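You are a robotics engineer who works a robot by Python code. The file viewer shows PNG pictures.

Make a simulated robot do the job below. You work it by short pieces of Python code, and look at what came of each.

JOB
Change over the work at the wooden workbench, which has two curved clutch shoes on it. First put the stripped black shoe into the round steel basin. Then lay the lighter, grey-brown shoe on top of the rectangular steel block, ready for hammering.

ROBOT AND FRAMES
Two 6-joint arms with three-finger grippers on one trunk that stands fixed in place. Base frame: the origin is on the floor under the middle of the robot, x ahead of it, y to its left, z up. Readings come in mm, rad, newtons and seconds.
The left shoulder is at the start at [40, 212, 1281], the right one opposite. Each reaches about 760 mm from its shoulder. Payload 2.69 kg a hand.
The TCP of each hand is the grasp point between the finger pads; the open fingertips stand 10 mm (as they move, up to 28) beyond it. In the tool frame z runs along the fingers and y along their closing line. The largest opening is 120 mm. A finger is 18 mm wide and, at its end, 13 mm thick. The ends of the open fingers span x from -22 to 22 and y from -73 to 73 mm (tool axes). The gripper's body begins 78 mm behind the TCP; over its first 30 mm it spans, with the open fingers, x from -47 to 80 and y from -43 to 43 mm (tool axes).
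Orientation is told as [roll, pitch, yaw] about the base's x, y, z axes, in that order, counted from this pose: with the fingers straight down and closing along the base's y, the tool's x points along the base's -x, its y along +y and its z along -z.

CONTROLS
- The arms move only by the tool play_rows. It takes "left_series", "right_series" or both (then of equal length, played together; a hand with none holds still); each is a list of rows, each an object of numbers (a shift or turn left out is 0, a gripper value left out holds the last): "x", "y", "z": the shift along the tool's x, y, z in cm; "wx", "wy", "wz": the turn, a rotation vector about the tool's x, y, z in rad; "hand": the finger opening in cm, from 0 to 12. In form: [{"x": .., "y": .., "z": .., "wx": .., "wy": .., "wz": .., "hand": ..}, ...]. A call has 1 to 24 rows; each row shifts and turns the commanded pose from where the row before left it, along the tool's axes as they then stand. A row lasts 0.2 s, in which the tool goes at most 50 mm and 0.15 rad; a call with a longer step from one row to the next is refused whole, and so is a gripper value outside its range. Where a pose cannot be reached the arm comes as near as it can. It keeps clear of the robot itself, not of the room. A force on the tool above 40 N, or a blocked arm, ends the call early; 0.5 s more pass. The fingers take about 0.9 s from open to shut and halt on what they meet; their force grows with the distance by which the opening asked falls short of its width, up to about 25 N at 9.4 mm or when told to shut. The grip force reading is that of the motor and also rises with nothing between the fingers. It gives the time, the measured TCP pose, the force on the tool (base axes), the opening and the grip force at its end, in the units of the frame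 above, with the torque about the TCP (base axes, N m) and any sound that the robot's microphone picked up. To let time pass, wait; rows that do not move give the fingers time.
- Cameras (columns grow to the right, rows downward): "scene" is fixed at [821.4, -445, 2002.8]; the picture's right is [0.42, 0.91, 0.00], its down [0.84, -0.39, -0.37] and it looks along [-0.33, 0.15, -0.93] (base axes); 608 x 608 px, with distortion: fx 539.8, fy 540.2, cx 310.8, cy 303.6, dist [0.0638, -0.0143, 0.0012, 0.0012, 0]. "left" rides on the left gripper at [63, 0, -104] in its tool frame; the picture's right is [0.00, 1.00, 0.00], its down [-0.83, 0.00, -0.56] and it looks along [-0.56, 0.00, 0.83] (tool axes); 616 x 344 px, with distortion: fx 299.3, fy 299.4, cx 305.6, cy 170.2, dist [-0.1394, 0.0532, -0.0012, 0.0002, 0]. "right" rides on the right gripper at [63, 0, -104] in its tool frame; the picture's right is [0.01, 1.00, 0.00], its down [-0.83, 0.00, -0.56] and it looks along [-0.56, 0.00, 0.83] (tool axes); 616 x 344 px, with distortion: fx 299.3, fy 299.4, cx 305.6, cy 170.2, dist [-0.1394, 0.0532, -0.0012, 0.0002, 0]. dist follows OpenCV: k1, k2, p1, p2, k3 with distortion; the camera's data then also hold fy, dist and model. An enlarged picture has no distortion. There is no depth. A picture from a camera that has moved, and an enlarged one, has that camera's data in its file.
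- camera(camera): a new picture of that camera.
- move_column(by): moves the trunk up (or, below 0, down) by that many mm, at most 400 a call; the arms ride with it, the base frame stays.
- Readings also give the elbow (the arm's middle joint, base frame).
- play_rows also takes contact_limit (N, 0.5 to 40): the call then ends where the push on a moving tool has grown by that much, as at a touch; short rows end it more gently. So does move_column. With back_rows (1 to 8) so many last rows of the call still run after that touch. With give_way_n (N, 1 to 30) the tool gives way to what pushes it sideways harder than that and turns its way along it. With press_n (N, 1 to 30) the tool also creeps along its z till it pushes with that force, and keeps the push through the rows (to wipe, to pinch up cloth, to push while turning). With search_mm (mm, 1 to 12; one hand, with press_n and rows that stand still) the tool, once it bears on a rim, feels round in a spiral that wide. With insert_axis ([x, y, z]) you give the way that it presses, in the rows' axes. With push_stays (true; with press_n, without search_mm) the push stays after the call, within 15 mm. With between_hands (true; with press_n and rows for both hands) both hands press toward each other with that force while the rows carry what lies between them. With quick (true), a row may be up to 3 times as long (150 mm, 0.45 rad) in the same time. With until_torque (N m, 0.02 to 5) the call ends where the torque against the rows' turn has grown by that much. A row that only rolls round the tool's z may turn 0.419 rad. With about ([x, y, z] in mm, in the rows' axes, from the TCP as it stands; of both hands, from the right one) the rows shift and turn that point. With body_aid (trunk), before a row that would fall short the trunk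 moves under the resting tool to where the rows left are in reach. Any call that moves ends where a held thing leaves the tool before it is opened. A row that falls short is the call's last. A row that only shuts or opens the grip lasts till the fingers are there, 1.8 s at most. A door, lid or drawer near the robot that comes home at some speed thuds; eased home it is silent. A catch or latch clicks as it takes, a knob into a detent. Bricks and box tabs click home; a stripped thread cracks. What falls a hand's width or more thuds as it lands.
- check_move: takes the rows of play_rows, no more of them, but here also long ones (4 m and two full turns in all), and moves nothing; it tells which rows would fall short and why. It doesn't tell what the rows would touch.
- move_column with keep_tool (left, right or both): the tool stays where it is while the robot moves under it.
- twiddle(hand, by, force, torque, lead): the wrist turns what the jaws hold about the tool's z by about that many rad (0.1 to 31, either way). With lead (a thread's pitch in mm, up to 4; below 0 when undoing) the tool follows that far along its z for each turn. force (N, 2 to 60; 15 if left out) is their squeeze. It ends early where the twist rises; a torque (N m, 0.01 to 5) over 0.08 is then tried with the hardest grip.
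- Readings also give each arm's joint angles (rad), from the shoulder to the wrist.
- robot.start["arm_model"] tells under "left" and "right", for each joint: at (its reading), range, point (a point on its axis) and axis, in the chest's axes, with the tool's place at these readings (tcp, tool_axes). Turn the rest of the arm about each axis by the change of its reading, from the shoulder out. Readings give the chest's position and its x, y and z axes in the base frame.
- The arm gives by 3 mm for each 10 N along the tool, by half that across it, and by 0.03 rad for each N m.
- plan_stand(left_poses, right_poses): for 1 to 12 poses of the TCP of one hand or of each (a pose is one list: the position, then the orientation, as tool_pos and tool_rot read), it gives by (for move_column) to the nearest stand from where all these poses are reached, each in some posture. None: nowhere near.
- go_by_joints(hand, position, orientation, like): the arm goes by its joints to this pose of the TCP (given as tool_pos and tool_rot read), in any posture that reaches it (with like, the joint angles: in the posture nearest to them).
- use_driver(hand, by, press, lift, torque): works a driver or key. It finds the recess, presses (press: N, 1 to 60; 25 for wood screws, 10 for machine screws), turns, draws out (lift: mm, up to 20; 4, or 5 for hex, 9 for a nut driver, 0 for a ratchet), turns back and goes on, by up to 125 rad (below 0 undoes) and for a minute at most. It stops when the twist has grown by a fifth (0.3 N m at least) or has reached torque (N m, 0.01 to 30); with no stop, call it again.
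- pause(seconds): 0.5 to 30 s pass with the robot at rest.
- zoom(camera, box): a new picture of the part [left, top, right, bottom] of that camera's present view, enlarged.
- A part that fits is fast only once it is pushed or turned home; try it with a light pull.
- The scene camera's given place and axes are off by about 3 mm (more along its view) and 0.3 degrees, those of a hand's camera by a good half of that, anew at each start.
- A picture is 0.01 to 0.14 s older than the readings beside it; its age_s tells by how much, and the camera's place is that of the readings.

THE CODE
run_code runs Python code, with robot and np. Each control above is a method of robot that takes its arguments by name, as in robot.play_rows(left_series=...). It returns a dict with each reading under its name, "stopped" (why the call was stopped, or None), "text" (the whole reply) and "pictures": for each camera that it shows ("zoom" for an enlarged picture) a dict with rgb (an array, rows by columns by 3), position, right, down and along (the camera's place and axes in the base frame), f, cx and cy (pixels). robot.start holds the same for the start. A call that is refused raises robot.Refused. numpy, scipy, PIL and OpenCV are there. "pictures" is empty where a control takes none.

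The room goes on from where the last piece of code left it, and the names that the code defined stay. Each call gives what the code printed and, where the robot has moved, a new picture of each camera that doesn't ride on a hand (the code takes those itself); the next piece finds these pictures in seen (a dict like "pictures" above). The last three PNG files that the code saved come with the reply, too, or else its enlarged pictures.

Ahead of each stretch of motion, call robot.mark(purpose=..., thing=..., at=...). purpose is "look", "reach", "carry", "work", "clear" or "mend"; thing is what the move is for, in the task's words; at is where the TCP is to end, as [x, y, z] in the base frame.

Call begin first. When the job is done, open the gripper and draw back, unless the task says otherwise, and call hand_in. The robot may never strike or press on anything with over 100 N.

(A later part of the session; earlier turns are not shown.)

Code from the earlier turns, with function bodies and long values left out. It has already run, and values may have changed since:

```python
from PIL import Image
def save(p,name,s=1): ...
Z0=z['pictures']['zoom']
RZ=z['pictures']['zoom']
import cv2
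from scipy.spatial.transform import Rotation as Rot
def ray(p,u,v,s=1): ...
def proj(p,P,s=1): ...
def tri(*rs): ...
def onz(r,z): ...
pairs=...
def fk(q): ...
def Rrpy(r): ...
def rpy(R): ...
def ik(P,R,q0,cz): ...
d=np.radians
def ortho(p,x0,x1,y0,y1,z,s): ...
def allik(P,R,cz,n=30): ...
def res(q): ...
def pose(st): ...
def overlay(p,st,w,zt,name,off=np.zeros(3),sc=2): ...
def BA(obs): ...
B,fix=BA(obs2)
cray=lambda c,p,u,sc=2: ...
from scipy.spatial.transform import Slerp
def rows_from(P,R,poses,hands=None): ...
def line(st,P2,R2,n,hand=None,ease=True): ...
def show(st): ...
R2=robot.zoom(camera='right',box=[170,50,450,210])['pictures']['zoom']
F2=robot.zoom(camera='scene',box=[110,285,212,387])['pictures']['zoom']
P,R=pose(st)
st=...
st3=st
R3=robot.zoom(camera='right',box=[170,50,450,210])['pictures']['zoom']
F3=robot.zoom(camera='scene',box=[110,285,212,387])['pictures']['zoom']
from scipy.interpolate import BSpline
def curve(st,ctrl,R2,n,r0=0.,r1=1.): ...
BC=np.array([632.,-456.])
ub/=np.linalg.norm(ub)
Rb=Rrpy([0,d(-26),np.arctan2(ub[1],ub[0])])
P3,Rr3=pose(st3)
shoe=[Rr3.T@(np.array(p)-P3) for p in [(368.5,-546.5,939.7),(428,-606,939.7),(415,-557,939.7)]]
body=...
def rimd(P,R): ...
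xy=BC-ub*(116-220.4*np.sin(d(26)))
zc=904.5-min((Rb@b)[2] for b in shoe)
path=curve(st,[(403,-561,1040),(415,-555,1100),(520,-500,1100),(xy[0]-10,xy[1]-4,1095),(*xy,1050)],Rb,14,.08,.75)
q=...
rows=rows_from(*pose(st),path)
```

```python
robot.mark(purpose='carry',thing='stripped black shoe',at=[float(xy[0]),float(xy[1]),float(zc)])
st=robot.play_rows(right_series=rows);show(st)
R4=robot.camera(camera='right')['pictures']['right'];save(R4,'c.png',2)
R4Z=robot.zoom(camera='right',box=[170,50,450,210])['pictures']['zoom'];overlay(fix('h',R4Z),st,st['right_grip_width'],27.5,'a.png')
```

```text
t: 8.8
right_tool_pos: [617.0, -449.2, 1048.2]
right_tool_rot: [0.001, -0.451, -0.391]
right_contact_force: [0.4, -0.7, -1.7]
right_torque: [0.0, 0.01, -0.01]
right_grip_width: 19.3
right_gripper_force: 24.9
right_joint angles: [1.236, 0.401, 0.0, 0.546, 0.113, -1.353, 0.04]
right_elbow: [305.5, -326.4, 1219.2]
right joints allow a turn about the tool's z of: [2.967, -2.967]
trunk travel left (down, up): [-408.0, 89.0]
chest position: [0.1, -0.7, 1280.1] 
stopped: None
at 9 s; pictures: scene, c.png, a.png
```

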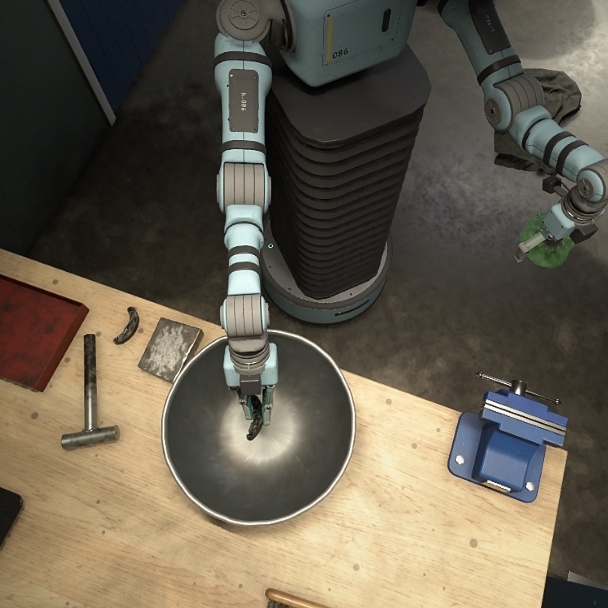

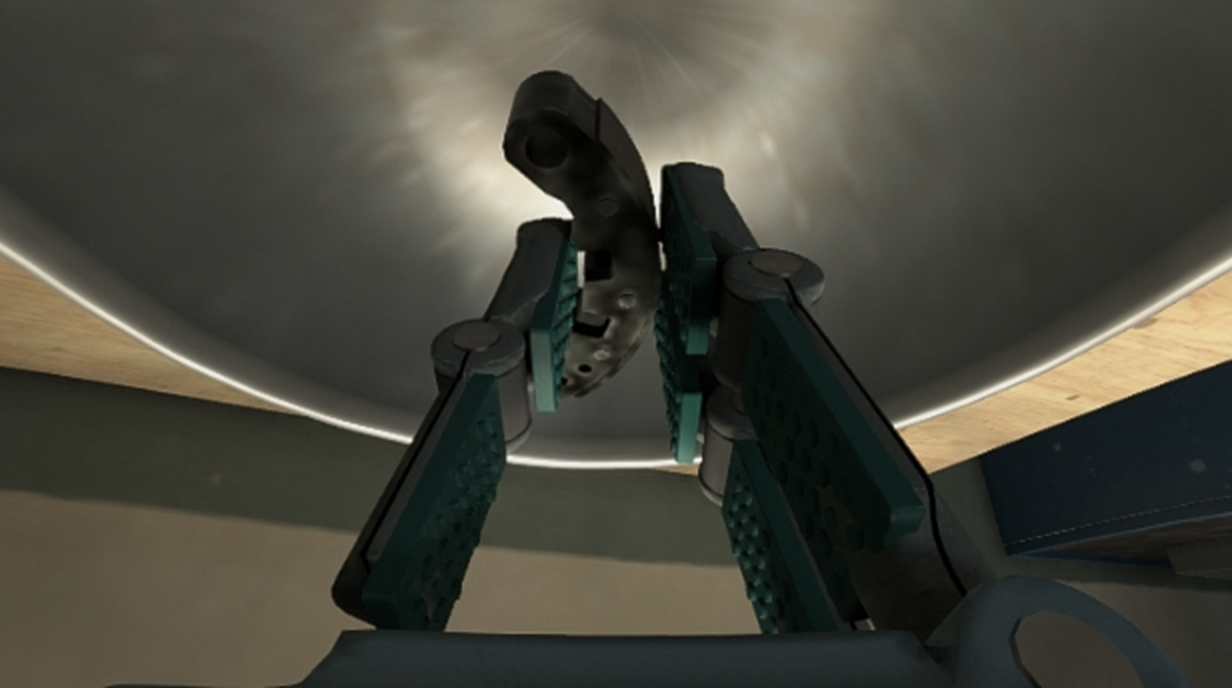

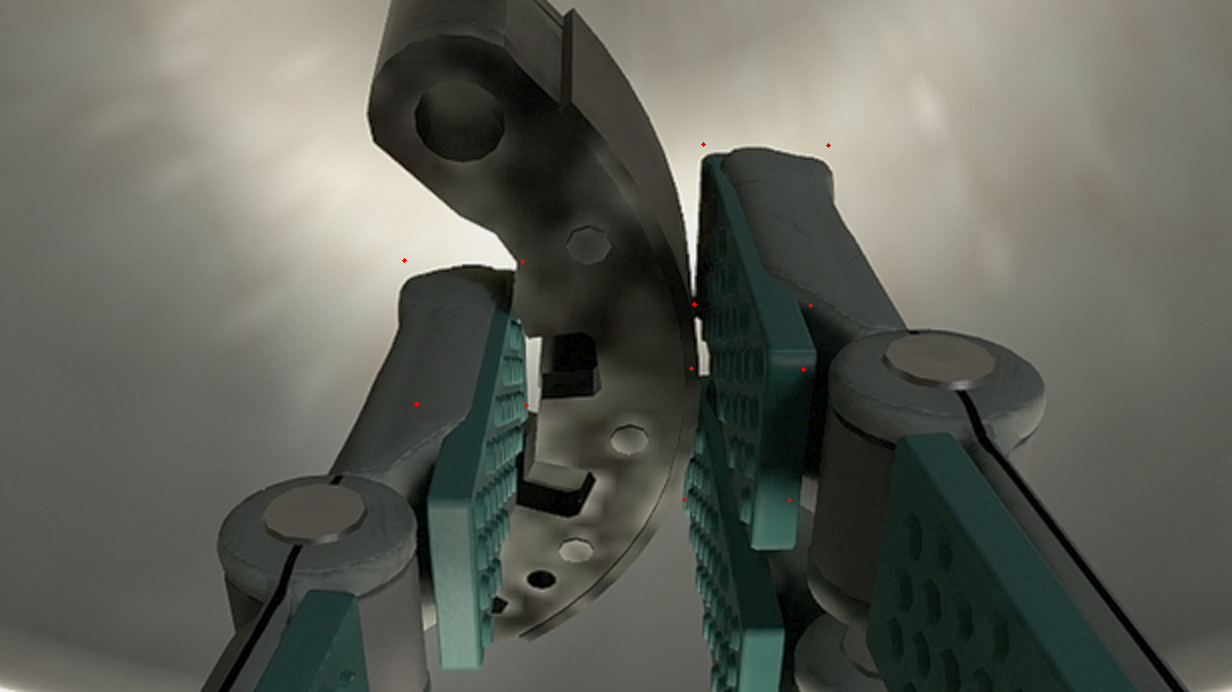

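```python
st=robot.move_column(by=-88);show(st)
if st['stopped'] is None:
    P,R=pose(st)
    st=robot.play_rows(right_series=line(st,P+[0,0,-20],R,8,ease=False),contact_limit=2.5);show(st)
R5Z=robot.zoom(camera='right',box=[130,0,490,205])['pictures']['zoom'];save(R5Z,'a.png',2)
F5=robot.zoom(camera='scene',box=[195,330,325,460])['pictures']['zoom'];save(F5,'b.png',1.5)
```

```text
t: 10.4
right_tool_pos: [615.1, -450.6, 961.4]
right_tool_rot: [-0.002, -0.452, -0.392]
right_contact_force: [-1.1, 0.2, -1.0]
right_torque: [0.03, 0.0, 0.0]
right_grip_width: 19.3
right_gripper_force: 24.0
right_joint angles: [1.232, 0.405, 0.0, 0.553, 0.117, -1.356, 0.04]
right_elbow: [303.0, -327.0, 1131.4]
trunk travel left (down, up): [-320.0, 177.0]
chest position: [-0.6, 1.0, 1193.5] 
stopped: None
t: 12.6
right_tool_pos: [615.9, -450.5, 943.1]
right_tool_rot: [-0.001, -0.452, -0.388]
right_contact_force: [0.2, 0.3, -0.9]
right_torque: [0.04, -0.02, 0.0]
right_grip_width: 19.3
right_gripper_force: 25.0
right_joint angles: [1.222, 0.4, 0.0, 0.501, 0.119, -1.295, 0.038]
right_elbow: [302.0, -327.4, 1125.8]
right joints allow a turn about the tool's z of: [2.967, -2.967]
trunk travel left (down, up): [-320.0, 177.0]
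chest position: [1.4, 0.1, 1193.0]
stopped in row 8 (right hand): the force on the tool changed by as much as was asked; the commanded pose now lies on the row's line, as far along as the tool got 
stopped: stopped in row 8 (right hand): the force on the tool changed by as much as was asked; the commanded pose now lies on the row's line, as far along as the tool got
at 13 s; pictures: scene, a.png, b.png
```

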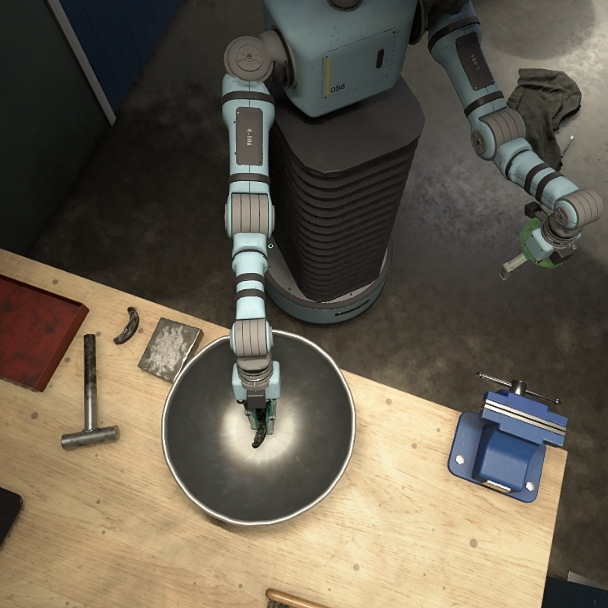

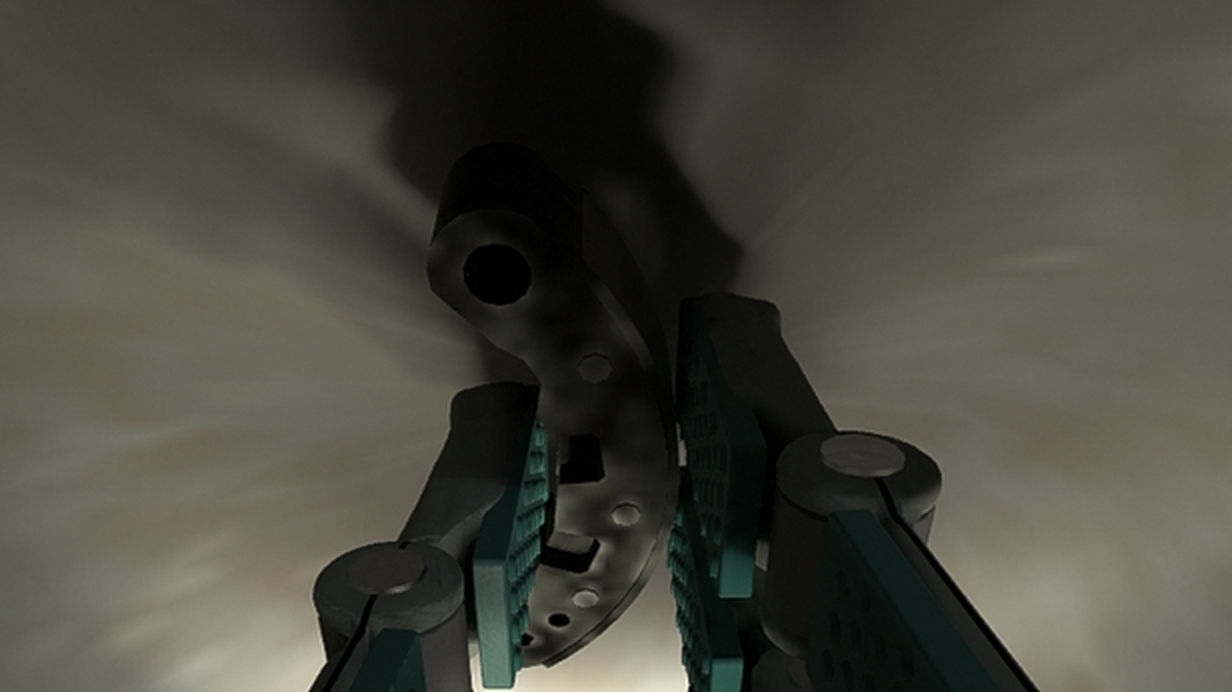

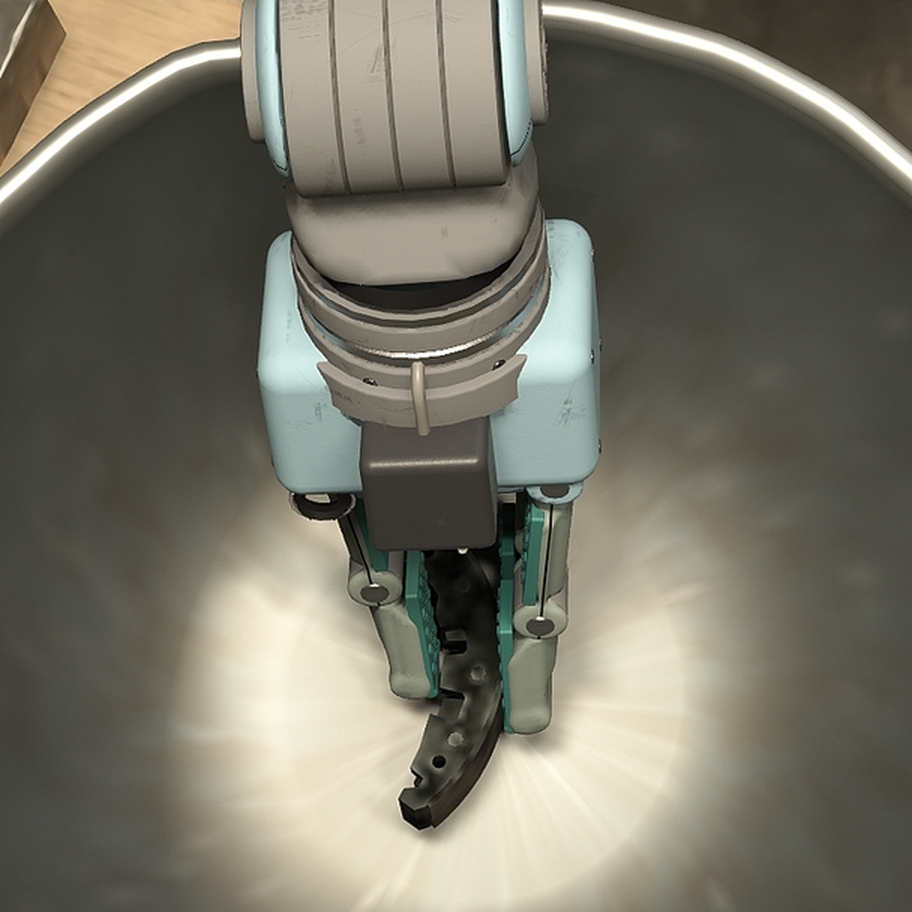

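```python
P,R=pose(st)
robot.mark(purpose='clear',thing='stripped black shoe',at=(P+[0,0,88]).tolist())
st=robot.play_rows(right_series=[{'hand':4.6}]);show(st)
R6Z=robot.zoom(camera='right',box=[130,0,490,205])['pictures']['zoom'];save(R6Z,'a.png',2)
st=robot.move_column(by=88);show(st)
F6=robot.zoom(camera='scene',box=[195,360,325,490])['pictures']['zoom'];save(F6,'b.png',1.5)
Z6=robot.zoom(camera='scene',box=[100,290,210,400])['pictures']['zoom']
Image.fromarray(np.hstack([ortho(p,260,370,-700,-590,916.4,6) for p in (fix('s',Z6),fix('h0',RZ))])).save('c.png')
```

```text
t: 13.4
right_tool_pos: [616.4, -449.4, 944.2]
right_tool_rot: [-0.001, -0.452, -0.388]
right_contact_force: [0.3, 0.0, -0.2]
right_mean force: [0.19, -0.34, -0.6]
right_torque: [0.01, 0.02, 0.0]
right_grip_width: 45.6
right_gripper_force: 0.0
right_joint angles: [1.223, 0.4, 0.0, 0.501, 0.119, -1.297, 0.037]
right_elbow: [302.0, -327.4, 1125.8]
right joints allow a turn about the tool's z of: [2.967, -2.967]
trunk travel left (down, up): [-320.0, 177.0]
chest position: [0.9, 0.6, 1193.0] 
stopped: None
t: 15.1
right_tool_pos: [615.6, -449.3, 1030.5]
right_tool_rot: [-0.001, -0.452, -0.388]
right_contact_force: [-0.1, -0.2, -0.2]
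right_torque: [-0.03, -0.04, -0.01]
right_grip_width: 45.6
right_gripper_force: 0.2
right_joint angles: [1.216, 0.401, 0.0, 0.511, 0.12, -1.3, 0.038]
right_elbow: [303.4, -326.9, 1211.1]
trunk travel left (down, up): [-408.0, 89.0]
chest position: [0.2, 0.3, 1279.9] 
stopped: None
at 15 s; pictures: scene, a.png, b.png, c.png
```

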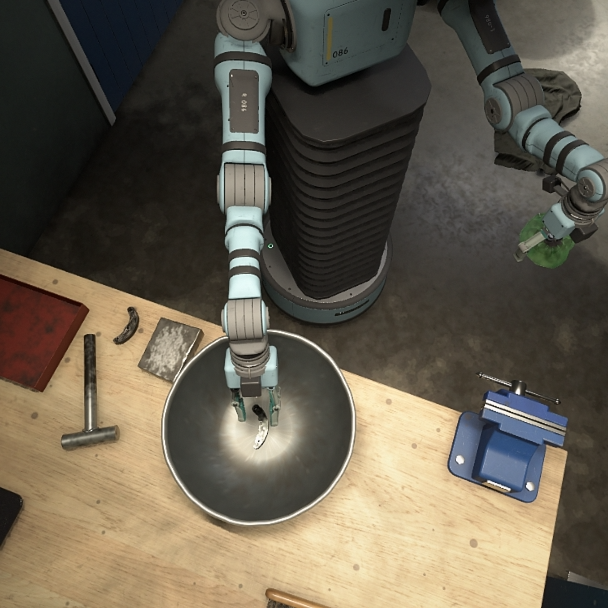

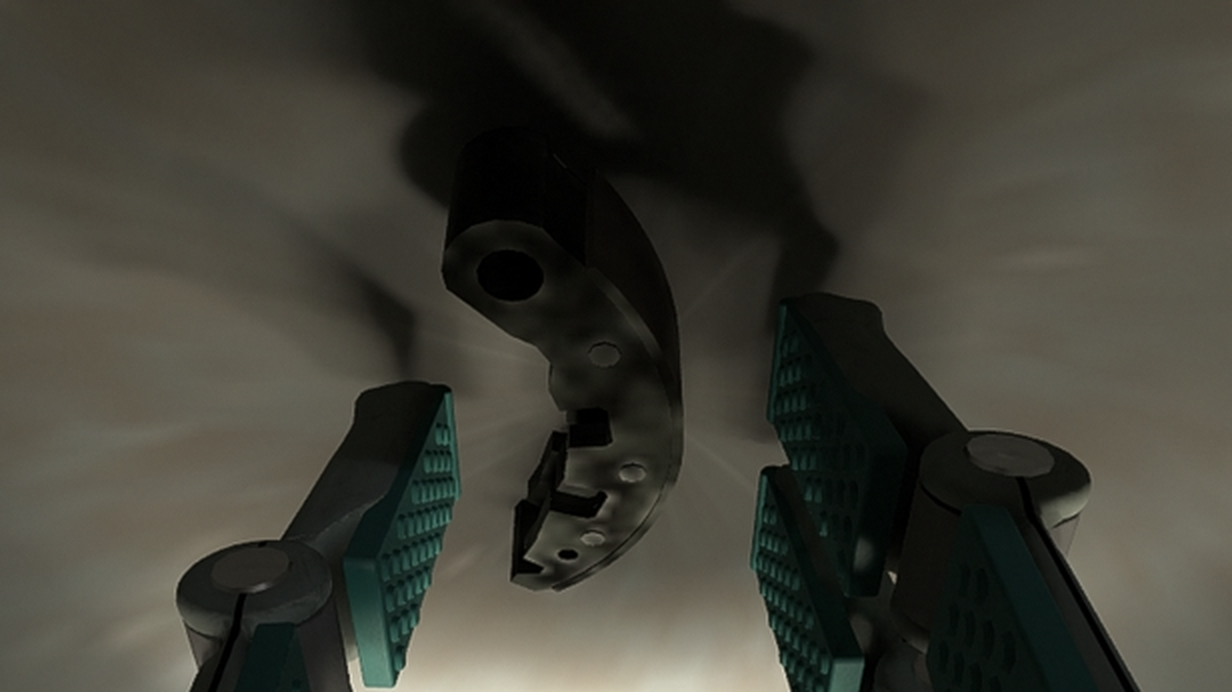

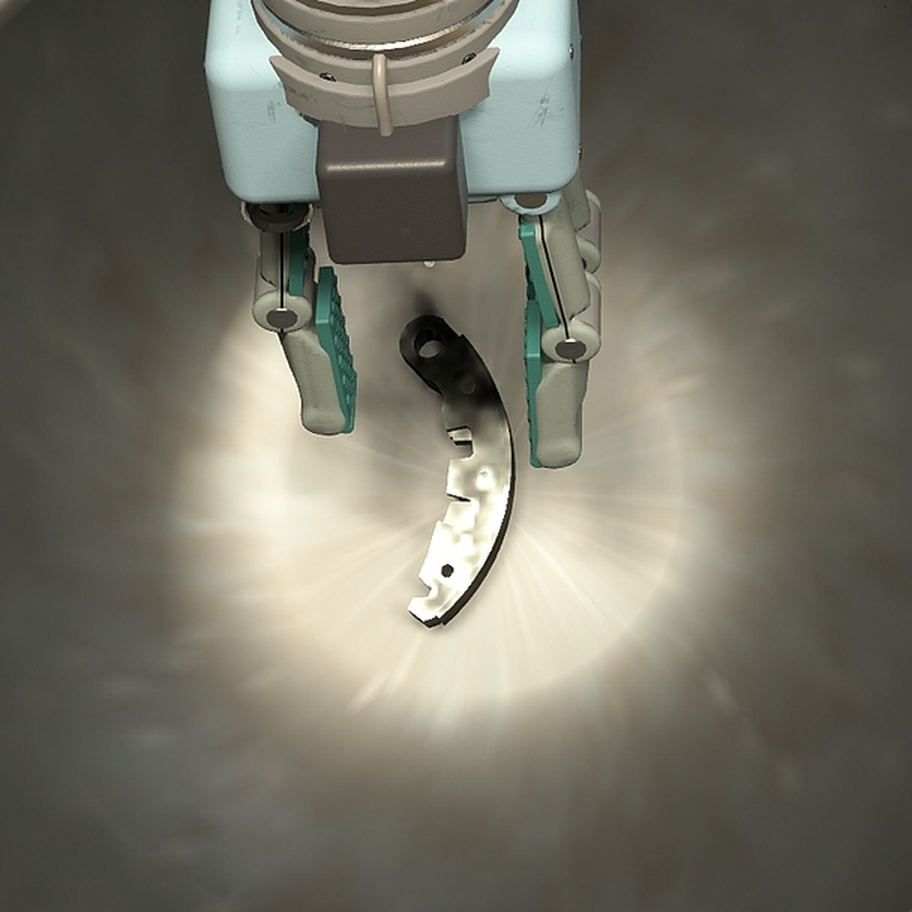

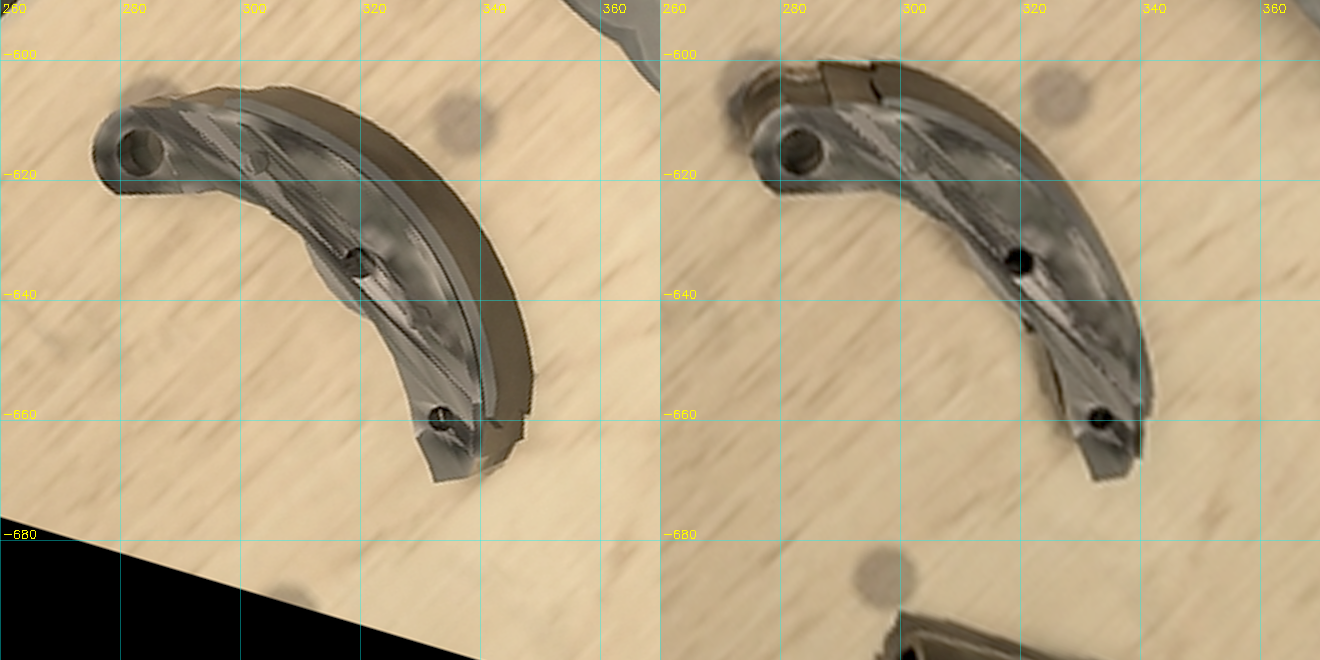

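```python
body=[np.array(t) for t in [(22,37,27),(-22,37,27),(9,-37,27),(-9,-37,27),(90,13,-110),(90,-13,-110),(78,0,-92),(35,43,-78),(35,-43,-78),(-47,43,-78)]]
Rg2=Rrpy(d([0,0,-47]));G2=np.array([320.,-628.7,930.5])
path=curve(st,[(595,-455,1075),(520,-505,1085),(400,-580,1085),(321,-628,1040),(320,-628.7,958)],Rg2,16,.15,.9)
q=st['right_joint angles'];ok=True
for p,r in path:
    q,e,el=ik(p,r,q,1280);print(p,q,round(e,1),round(rimd(p,r)));ok&=(e<1 and rimd(p,r)>25)
print(ik(G2,Rg2,q,1280))
rows=rows_from(*pose(st),path)
t=robot.check_move(right_series=rows)['text'];print(t)
if ok and 'every row is in reach' in t:
    robot.mark(purpose='reach',thing='grey-brown shoe',at=G2.tolist())
    st=robot.play_rows(right_series=rows);show(st)
    R7=robot.zoom(camera='right',box=[130,0,490,205])['pictures']['zoom'];overlay(fix('h',R7),st,st['right_grip_width'],26.7,'a.png')
    F7=robot.zoom(camera='scene',box=[75,262,177,364])['pictures']['zoom'];overlay(fix('s',F7),st,st['right_grip_width'],26.7,'b.png')
```

```text
[ 613.46 -449.94 1034.86] [ 1.2   0.41  0.    0.56  0.13 -1.33  0.04] 0.0 75
[ 606.4  -452.61 1046.42] [ 1.17  0.42  0.    0.68  0.15 -1.42  0.05] 0.0 82
[ 592.49 -459.35 1061.24] [ 1.12  0.46  0.    0.83  0.19 -1.53  0.05] 0.0 92
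[ 570.9  -471.78 1073.49] [ 1.06  0.52  0.    0.98  0.25 -1.63  0.06] 0.0 84
[ 543.6  -488.95 1080.15] [ 1.03  0.59  0.    1.05  0.31 -1.73  0.09] 0.0 56
[ 512.77 -508.85 1082.86] [ 0.99  0.67  0.    1.1   0.39 -1.81  0.13] 0.0 35
[ 479.59 -530.01 1083.84] [ 0.95  0.76  0.    1.14  0.47 -1.87  0.17] 0.0 38
[ 445.23 -551.61 1082.14] [ 0.9   0.86  0.    1.15  0.57 -1.91  0.2 ] 0.0 34
[ 411.05 -572.83 1076.54] [ 0.84  0.95  0.    1.14  0.67 -1.93  0.23] 0.0 46
[ 378.75 -592.72 1066.18] [ 0.77  1.04  0.    1.11  0.76 -1.92  0.25] 0.0 72
[ 351.39 -609.48 1048.45] [ 0.69  1.1   0.    1.05  0.83 -1.88  0.25] 0.0 100
[ 333.19 -620.61 1023.56] [ 0.64  1.11  0.    0.97  0.85 -1.83  0.23] 0.0 124
[ 324.29 -626.05  997.8 ] [ 0.63  1.09  0.    0.87  0.82 -1.78  0.2 ] 0.0 137
[ 320.97 -628.09  976.68] [ 0.59  1.07  0.    0.84  0.83 -1.72  0.18] 0.0 133
[ 320.11 -628.63  962.89] [ 0.58  1.06  0.    0.81  0.82 -1.68  0.17] 0.0 131
[ 320.  -628.7  958. ] [ 0.58  1.05  0.    0.8   0.82 -1.67  0.16] 0.0 130
(array([ 0.59,  1.01,  0.  ,  0.71,  0.78, -1.59,  0.12]), np.float64(2.960709111711519e-12), array([ 149.22, -459.91, 1165.19]))
every row is in reach
t: 18.7
right_tool_pos: [319.3, -629.7, 959.3]
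right_tool_rot: [-0.002, -0.002, -0.816]
right_contact_force: [0.2, 1.2, 0.1]
right_torque: [0.02, 0.03, 0.02]
right_grip_width: 45.6
right_gripper_force: 0.0
right_joint angles: [0.564, 1.059, 0.0, 0.808, 0.833, -1.67, 0.168]
right_elbow: [141.2, -469.4, 1174.8]
right joints allow a turn about the tool's z of: [2.793, -3.142]
trunk travel left (down, up): [-408.0, 89.0]
chest position: [0.2, 0.1, 1279.7] 
stopped: None
at 19 s; pictures: scene, a.png, b.png
```

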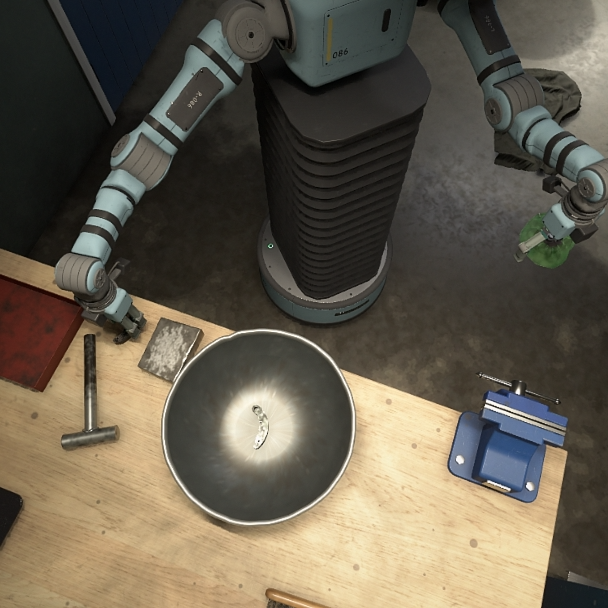

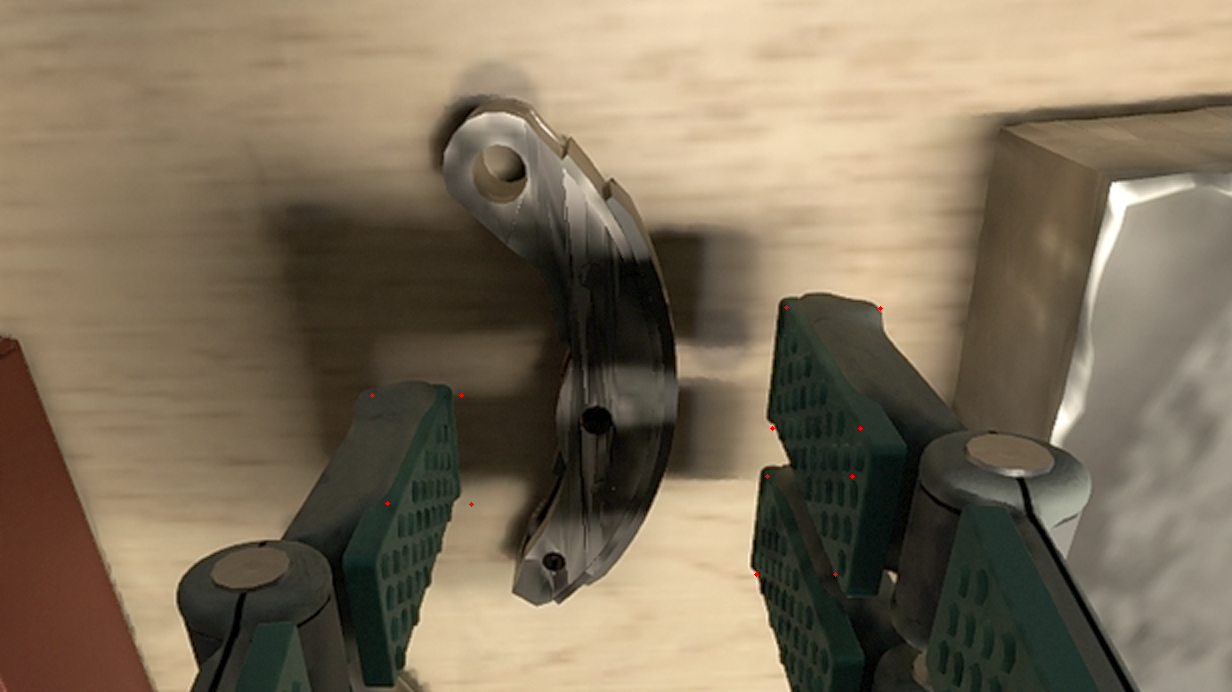

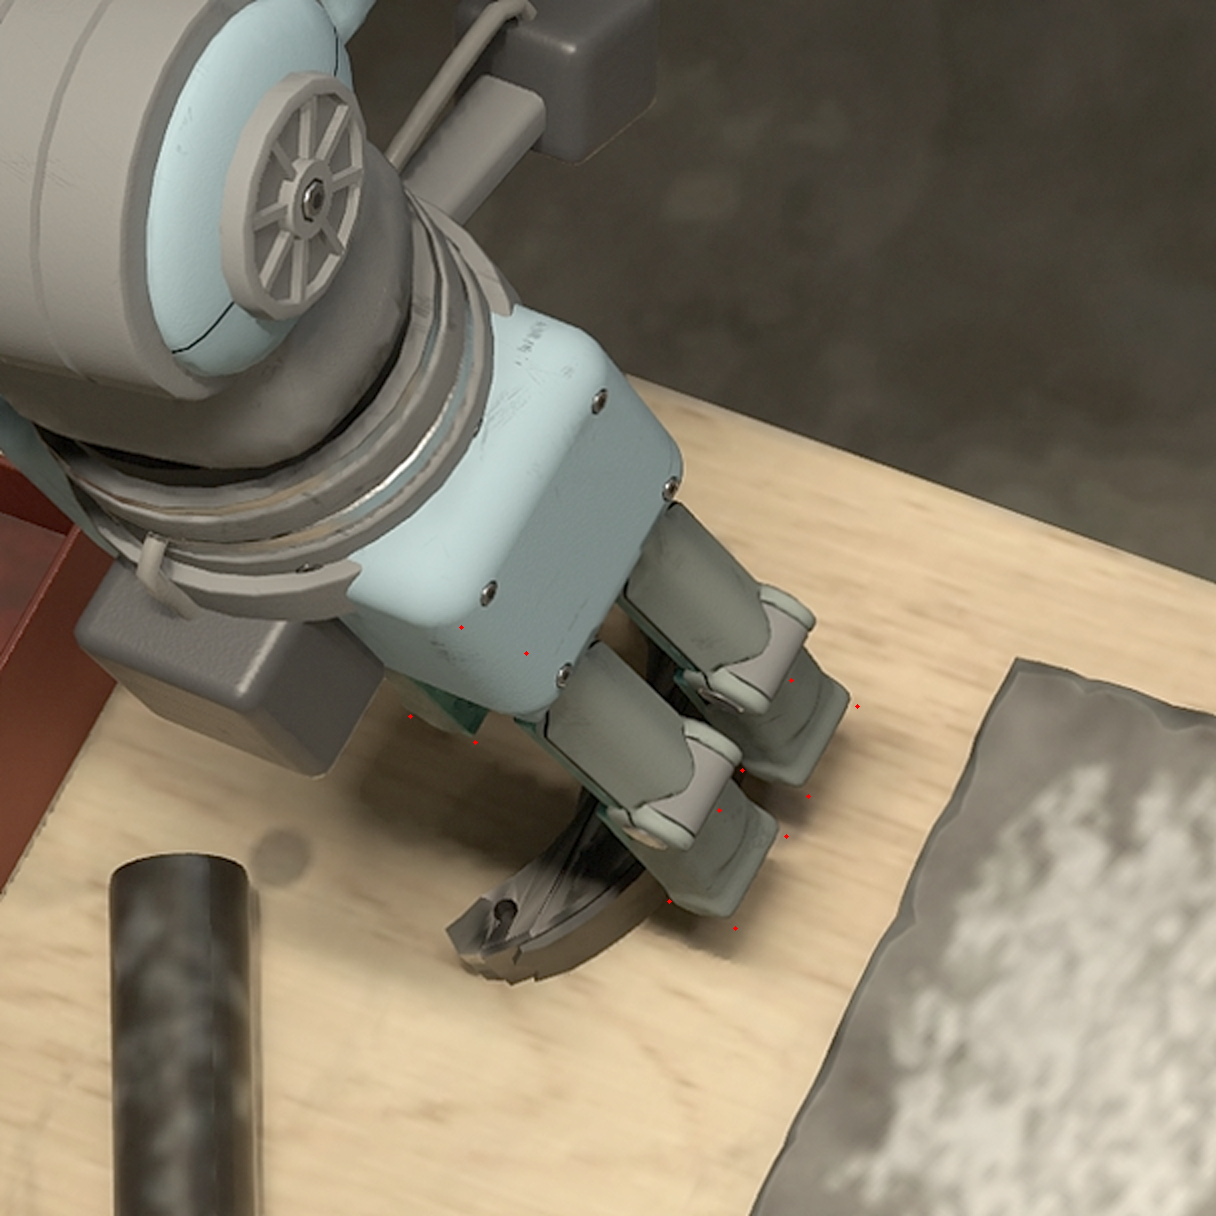

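```python
P,R=pose(st)
for k,b in {'g_hole':(499,173),'g_mid':(596,420),'g_end':(553,562),'blk1':(1107,176)}.items():
    X,e=tri(cray('s',Z0,pairs[k][0]),cray('h',R7,b));print(k,X,round(e[0],2),R.T@(X-P))
for u in [(556,410),(677,385),(668,310),(668,460),(568,335)]: print(R.T@(onz(cray('h',R7,u),916)-P))
```

```text
g_hole [ 282.09 -615.66  914.61] 0.05 [ 35.81 -17.39  44.65]
g_mid [ 318.65 -634.01  915.31] 0.08 [-2.61 -3.34 44.  ]
g_end [ 332.59 -660.36  914.63] 0.19 [-31.35 -11.24  44.76]
blk1 [ 335.37 -560.26  937.08] 0.23 [39.61 59.33 22.02]
[ -0.59 -10.01  43.32]
[ 3.87  9.8  43.27]
[16.21  7.82 43.25]
[-9.7   8.89 43.3 ]
[12.16 -7.8  43.29]
at 19 s; pictures: none, as the robot has not moved
```

```python
st=robot.play_rows(right_series=[{'z':1.2,'x':0.1,'y':0.03},{'z':1.0,'x':0.05,'y':0.02},{'z':0.7}],contact_limit=6);show(st)
if st['stopped'] is None:
    st=robot.play_rows(right_series=[{'hand':0}]);show(st)
st8=st
R8=robot.zoom(camera='right',box=[130,0,490,205])['pictures']['zoom'];save(R8,'a.png',2)
F8=robot.zoom(camera='scene',box=[75,262,177,364])['pictures']['zoom'];save(F8,'b.png',1.5)
```

```text
t: 20.2
right_tool_pos: [318.3, -626.7, 931.3]
right_tool_rot: [0.001, -0.002, -0.818]
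right_contact_force: [-0.3, 0.0, 0.0]
right_torque: [0.0, 0.02, -0.01]
right_grip_width: 45.6
right_gripper_force: 0.1
right_joint angles: [0.557, 1.016, 0.0, 0.74, 0.806, -1.593, 0.138]
right_elbow: [143.8, -461.2, 1163.9]
right joints allow a turn about the tool's z of: [2.793, -3.142]
trunk travel left (down, up): [-408.0, 89.0]
chest position: [0.1, 0.1, 1279.7] 
stopped: None
t: 21.4
right_tool_pos: [317.9, -626.9, 931.2]
right_tool_rot: [0.0, -0.002, -0.826]
right_contact_force: [-0.2, 0.5, -0.5]
right_mean force: [0.01, -0.1, 0.15]
right_torque: [0.0, -0.01, 0.0]
right_grip_width: 21.9
right_gripper_force: 25.5
right_joint angles: [0.553, 1.018, 0.0, 0.744, 0.81, -1.595, 0.148]
right_elbow: [140.9, -461.5, 1165.8]
right joints allow a turn about the tool's z of: [2.793, -3.142]
trunk travel left (down, up): [-408.0, 89.0]
chest position: [0.2, -0.1, 1279.7] 
stopped: None
at 21 s; pictures: scene, a.png, b.png
```

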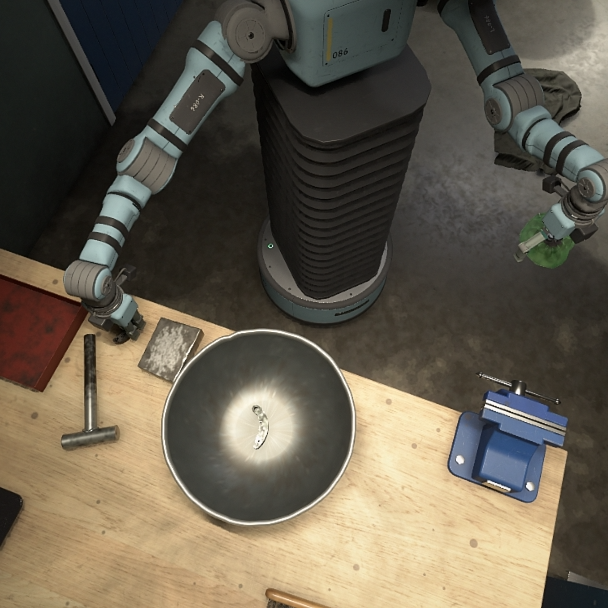

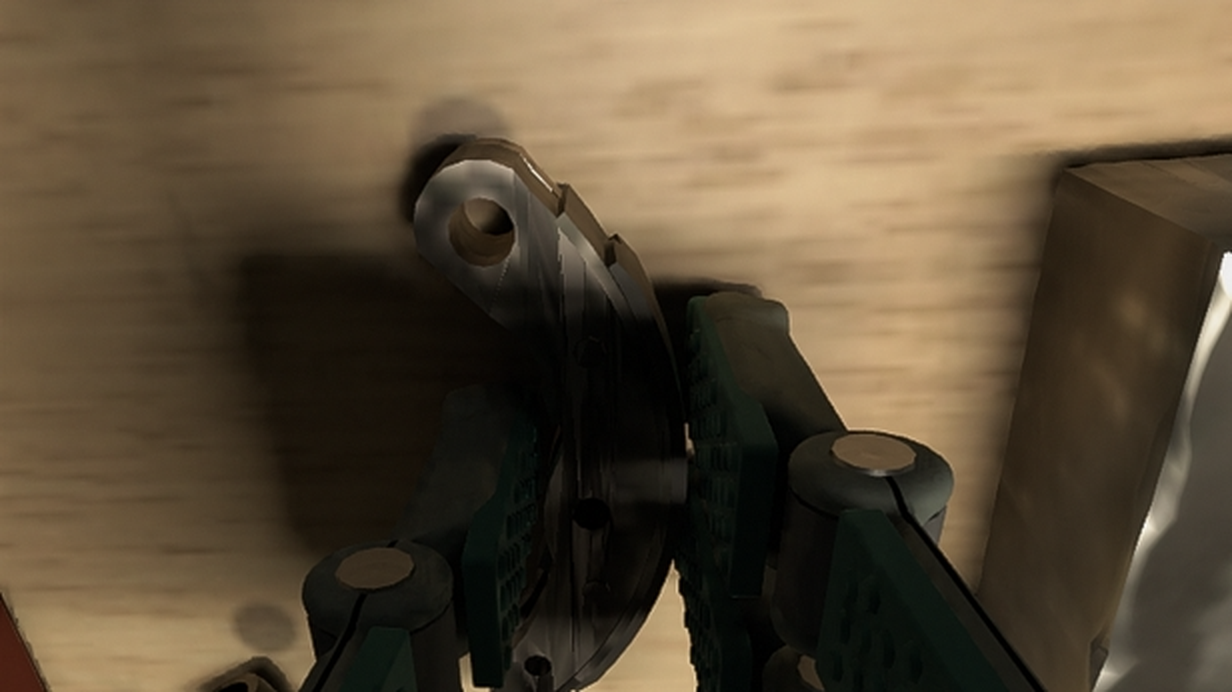

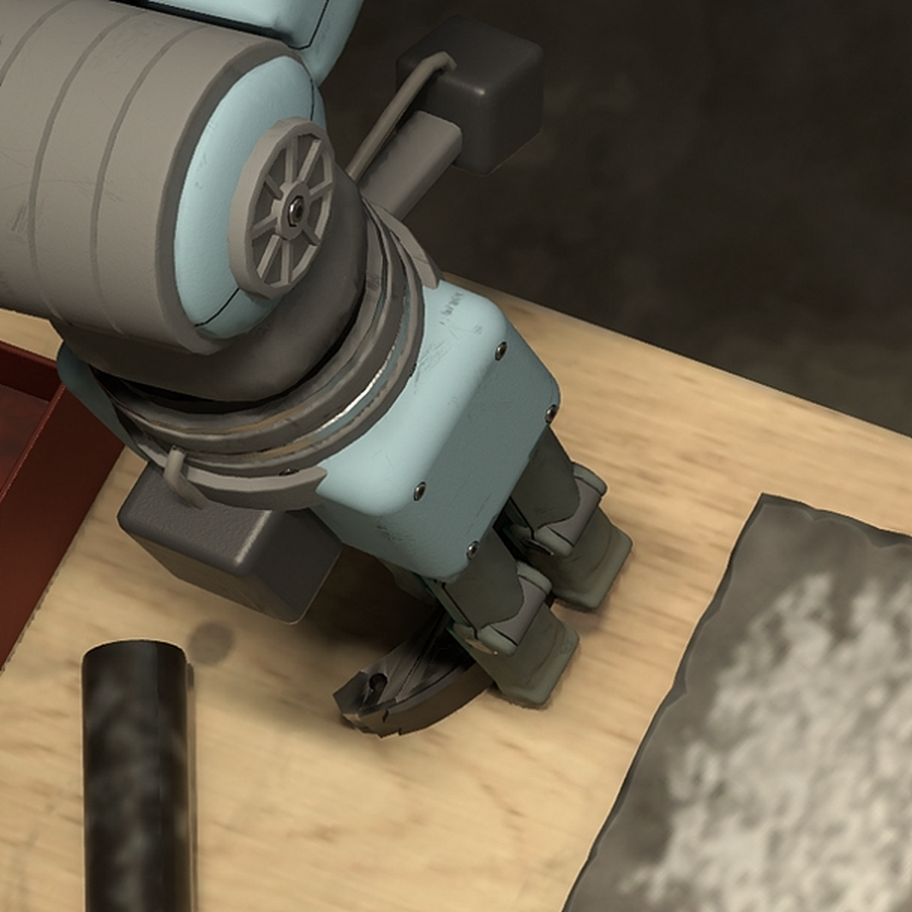

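```python
P,R=pose(st)
Rp=Rot.from_euler('z',d(3)).as_matrix()@R
path=curve(st,[(P[0],P[1],975),(P[0]+5,P[1]+3,1010),(405,-568,1015),(410.5,-564.5,995),(410.5,-564.5,979)],Rp,10,.2,.9)
q=st['right_joint angles'];ok=True
for p,r in path:
    q,e,el=ik(p,r,q,1280);print(p,q,round(e,1),round(rimd(p,r)));ok&=(e<1 and rimd(p,r)>20)
rows=rows_from(P,R,path)
t=robot.check_move(right_series=rows+[{'z':1.5}])['text'];print(t)
if ok and 'every row is in reach' in t:
    robot.mark(purpose='carry',thing='grey-brown shoe',at=[410.5,-564.5,969.5])
    st=robot.play_rows(right_series=rows);show(st)
    if st['stopped'] is None:
        st=robot.play_rows(right_series=[{'z':.25}]*6,contact_limit=2.5);show(st)
    R9=robot.zoom(camera='right',box=[130,0,490,205])['pictures']['zoom'];save(R9,'a.png',2)
    F9=robot.zoom(camera='scene',box=[110,285,212,387])['pictures']['zoom'];save(F9,'b.png',1.5)
```

```text
[ 317.91 -626.89  936.52] [ 0.54  1.03  0.    0.77  0.83 -1.61  0.16] 0.0 129
[ 318.15 -626.74  950.95] [ 0.54  1.05  0.    0.82  0.84 -1.65  0.19] 0.0 130
[ 319.71 -625.74  972.12] [ 0.55  1.08  0.    0.87  0.86 -1.71  0.21] 0.0 132
[ 328.01 -620.25  995.52] [ 0.62  1.08  0.    0.9   0.83 -1.78  0.22] 0.0 130
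[ 348.6  -606.36 1007.85] [ 0.72  1.02  0.    0.91  0.73 -1.85  0.23] 0.0 108
[ 371.64 -590.73 1011.28] [ 0.81  0.95  0.    0.88  0.63 -1.87  0.22] 0.0 81
[ 392.88 -576.31 1009.11] [ 0.88  0.87  0.    0.83  0.54 -1.87  0.21] 0.0 59
[ 407.42 -566.53  998.17] [ 0.92  0.82  0.    0.77  0.48 -1.83  0.2 ] 0.0 53
[ 410.37 -564.58  984.31] [ 0.91  0.81  0.    0.74  0.47 -1.79  0.2 ] 0.0 46
[ 410.5 -564.5  979. ] [ 0.9   0.8   0.    0.72  0.47 -1.77  0.19] 0.0 41
every row is in reach
t: 23.2
right_tool_pos: [397.3, -578.9, 1006.5]
right_tool_rot: [-0.004, 0.0, -0.778]
right_contact_force: [0.1, 0.6, -1.0]
right_torque: [-0.03, 0.01, -0.01]
right_grip_width: 0.1
right_gripper_force: 20.5
right_joint angles: [0.913, 0.857, 0.0, 0.78, 0.499, -1.847, 0.185]
right_elbow: [212.4, -435.8, 1187.9]
right joints allow a turn about the tool's z of: [2.793, -3.142]
trunk travel left (down, up): [-407.0, 90.0]
chest position: [1.1, 1.2, 1281.4]
stopped in row 8 (right hand): the held thing left the tool; the commanded pose is now the measured one 
stopped: stopped in row 8 (right hand): the held thing left the tool; the commanded pose is now the measured one
at 23 s; pictures: scene, a.png, b.png
```

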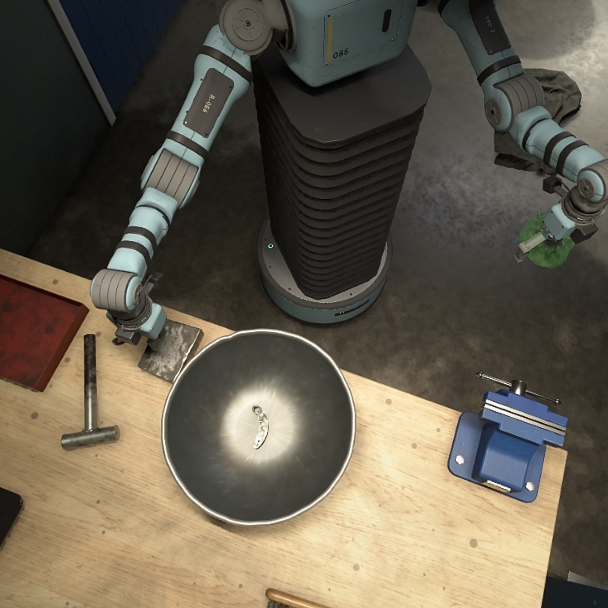

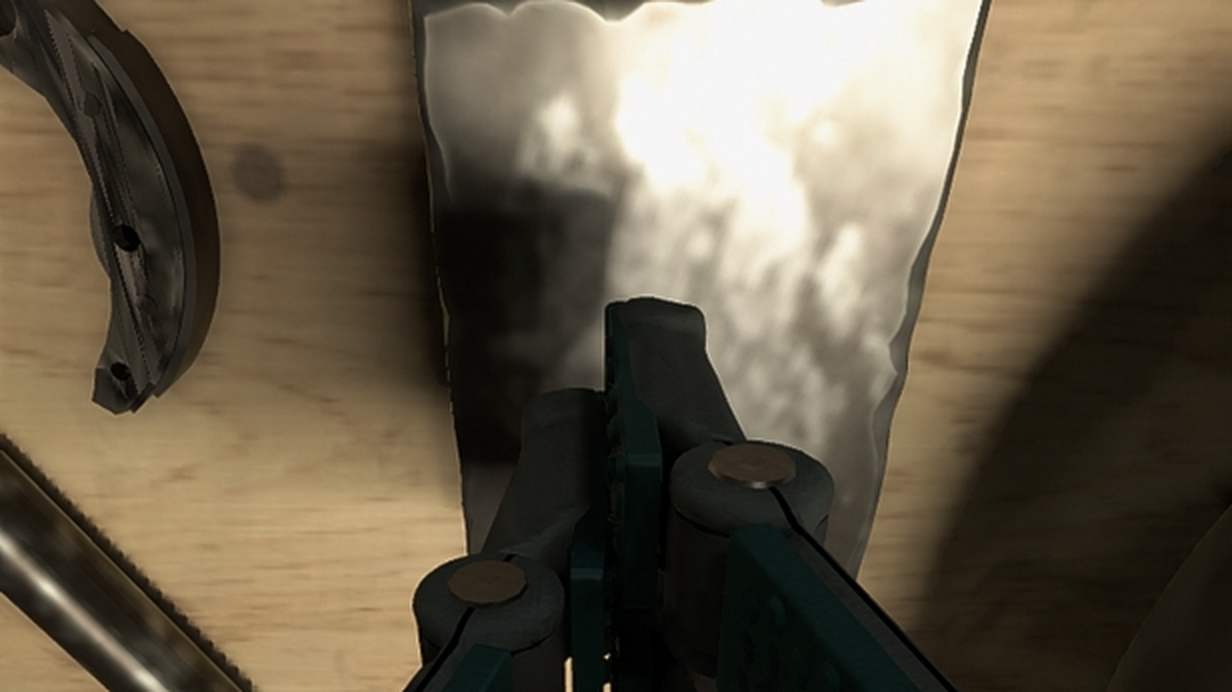

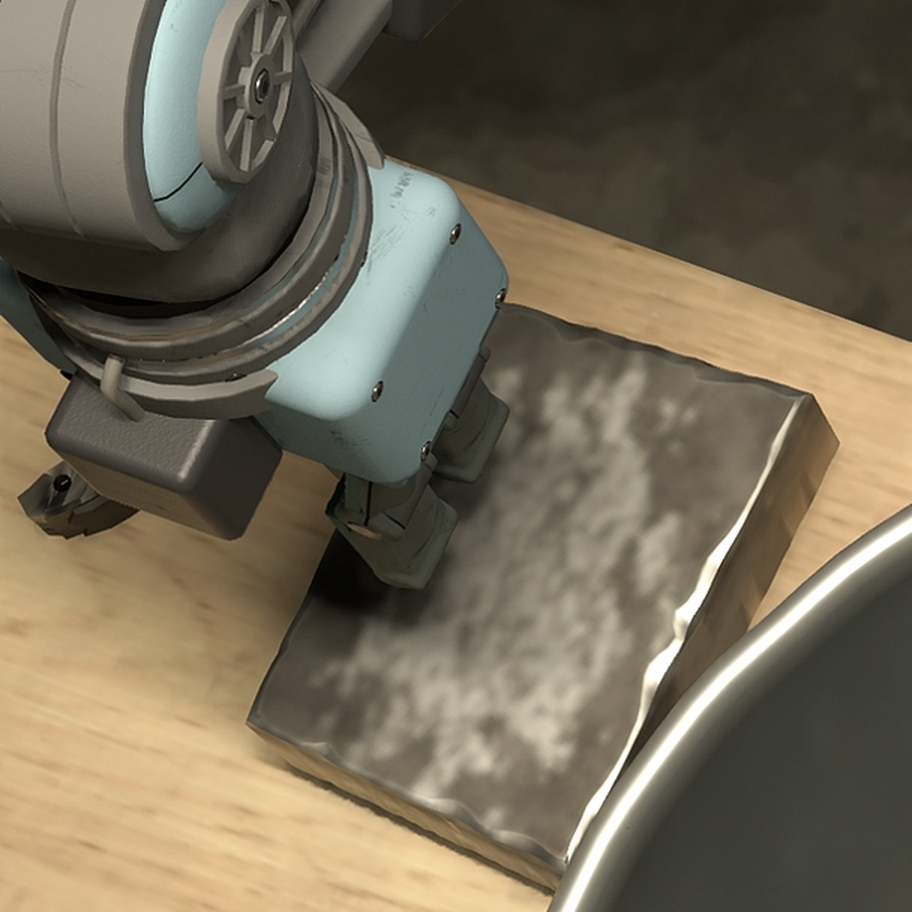

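```python
def br(p,box,s,g=.45):
    a=p['rgb'][box[1]:box[3],box[0]:box[2]]
    return cv2.resize((255*(a/255.)**g).astype(np.uint8),None,fx=s,fy=s,interpolation=cv2.INTER_CUBIC)
Image.fromarray(np.hstack([br(R7,(200,30,400,346),3.2),br(R8,(200,30,400,346),3.2)])).save('a.png')
RA=robot.zoom(camera='right',box=[70,0,260,130])['pictures']['zoom']
Image.fromarray(br(RA,(150,0,470,346),3)).save('b.png')
Image.fromarray(np.hstack([br(Z6,(50,70,240,320),4,.6),br(RZ,(160,30,280,155),8,.6)[:,100:860]])).save('c.png')
```

```text
at 23 s; pictures: a.png, b.png, c.png
```

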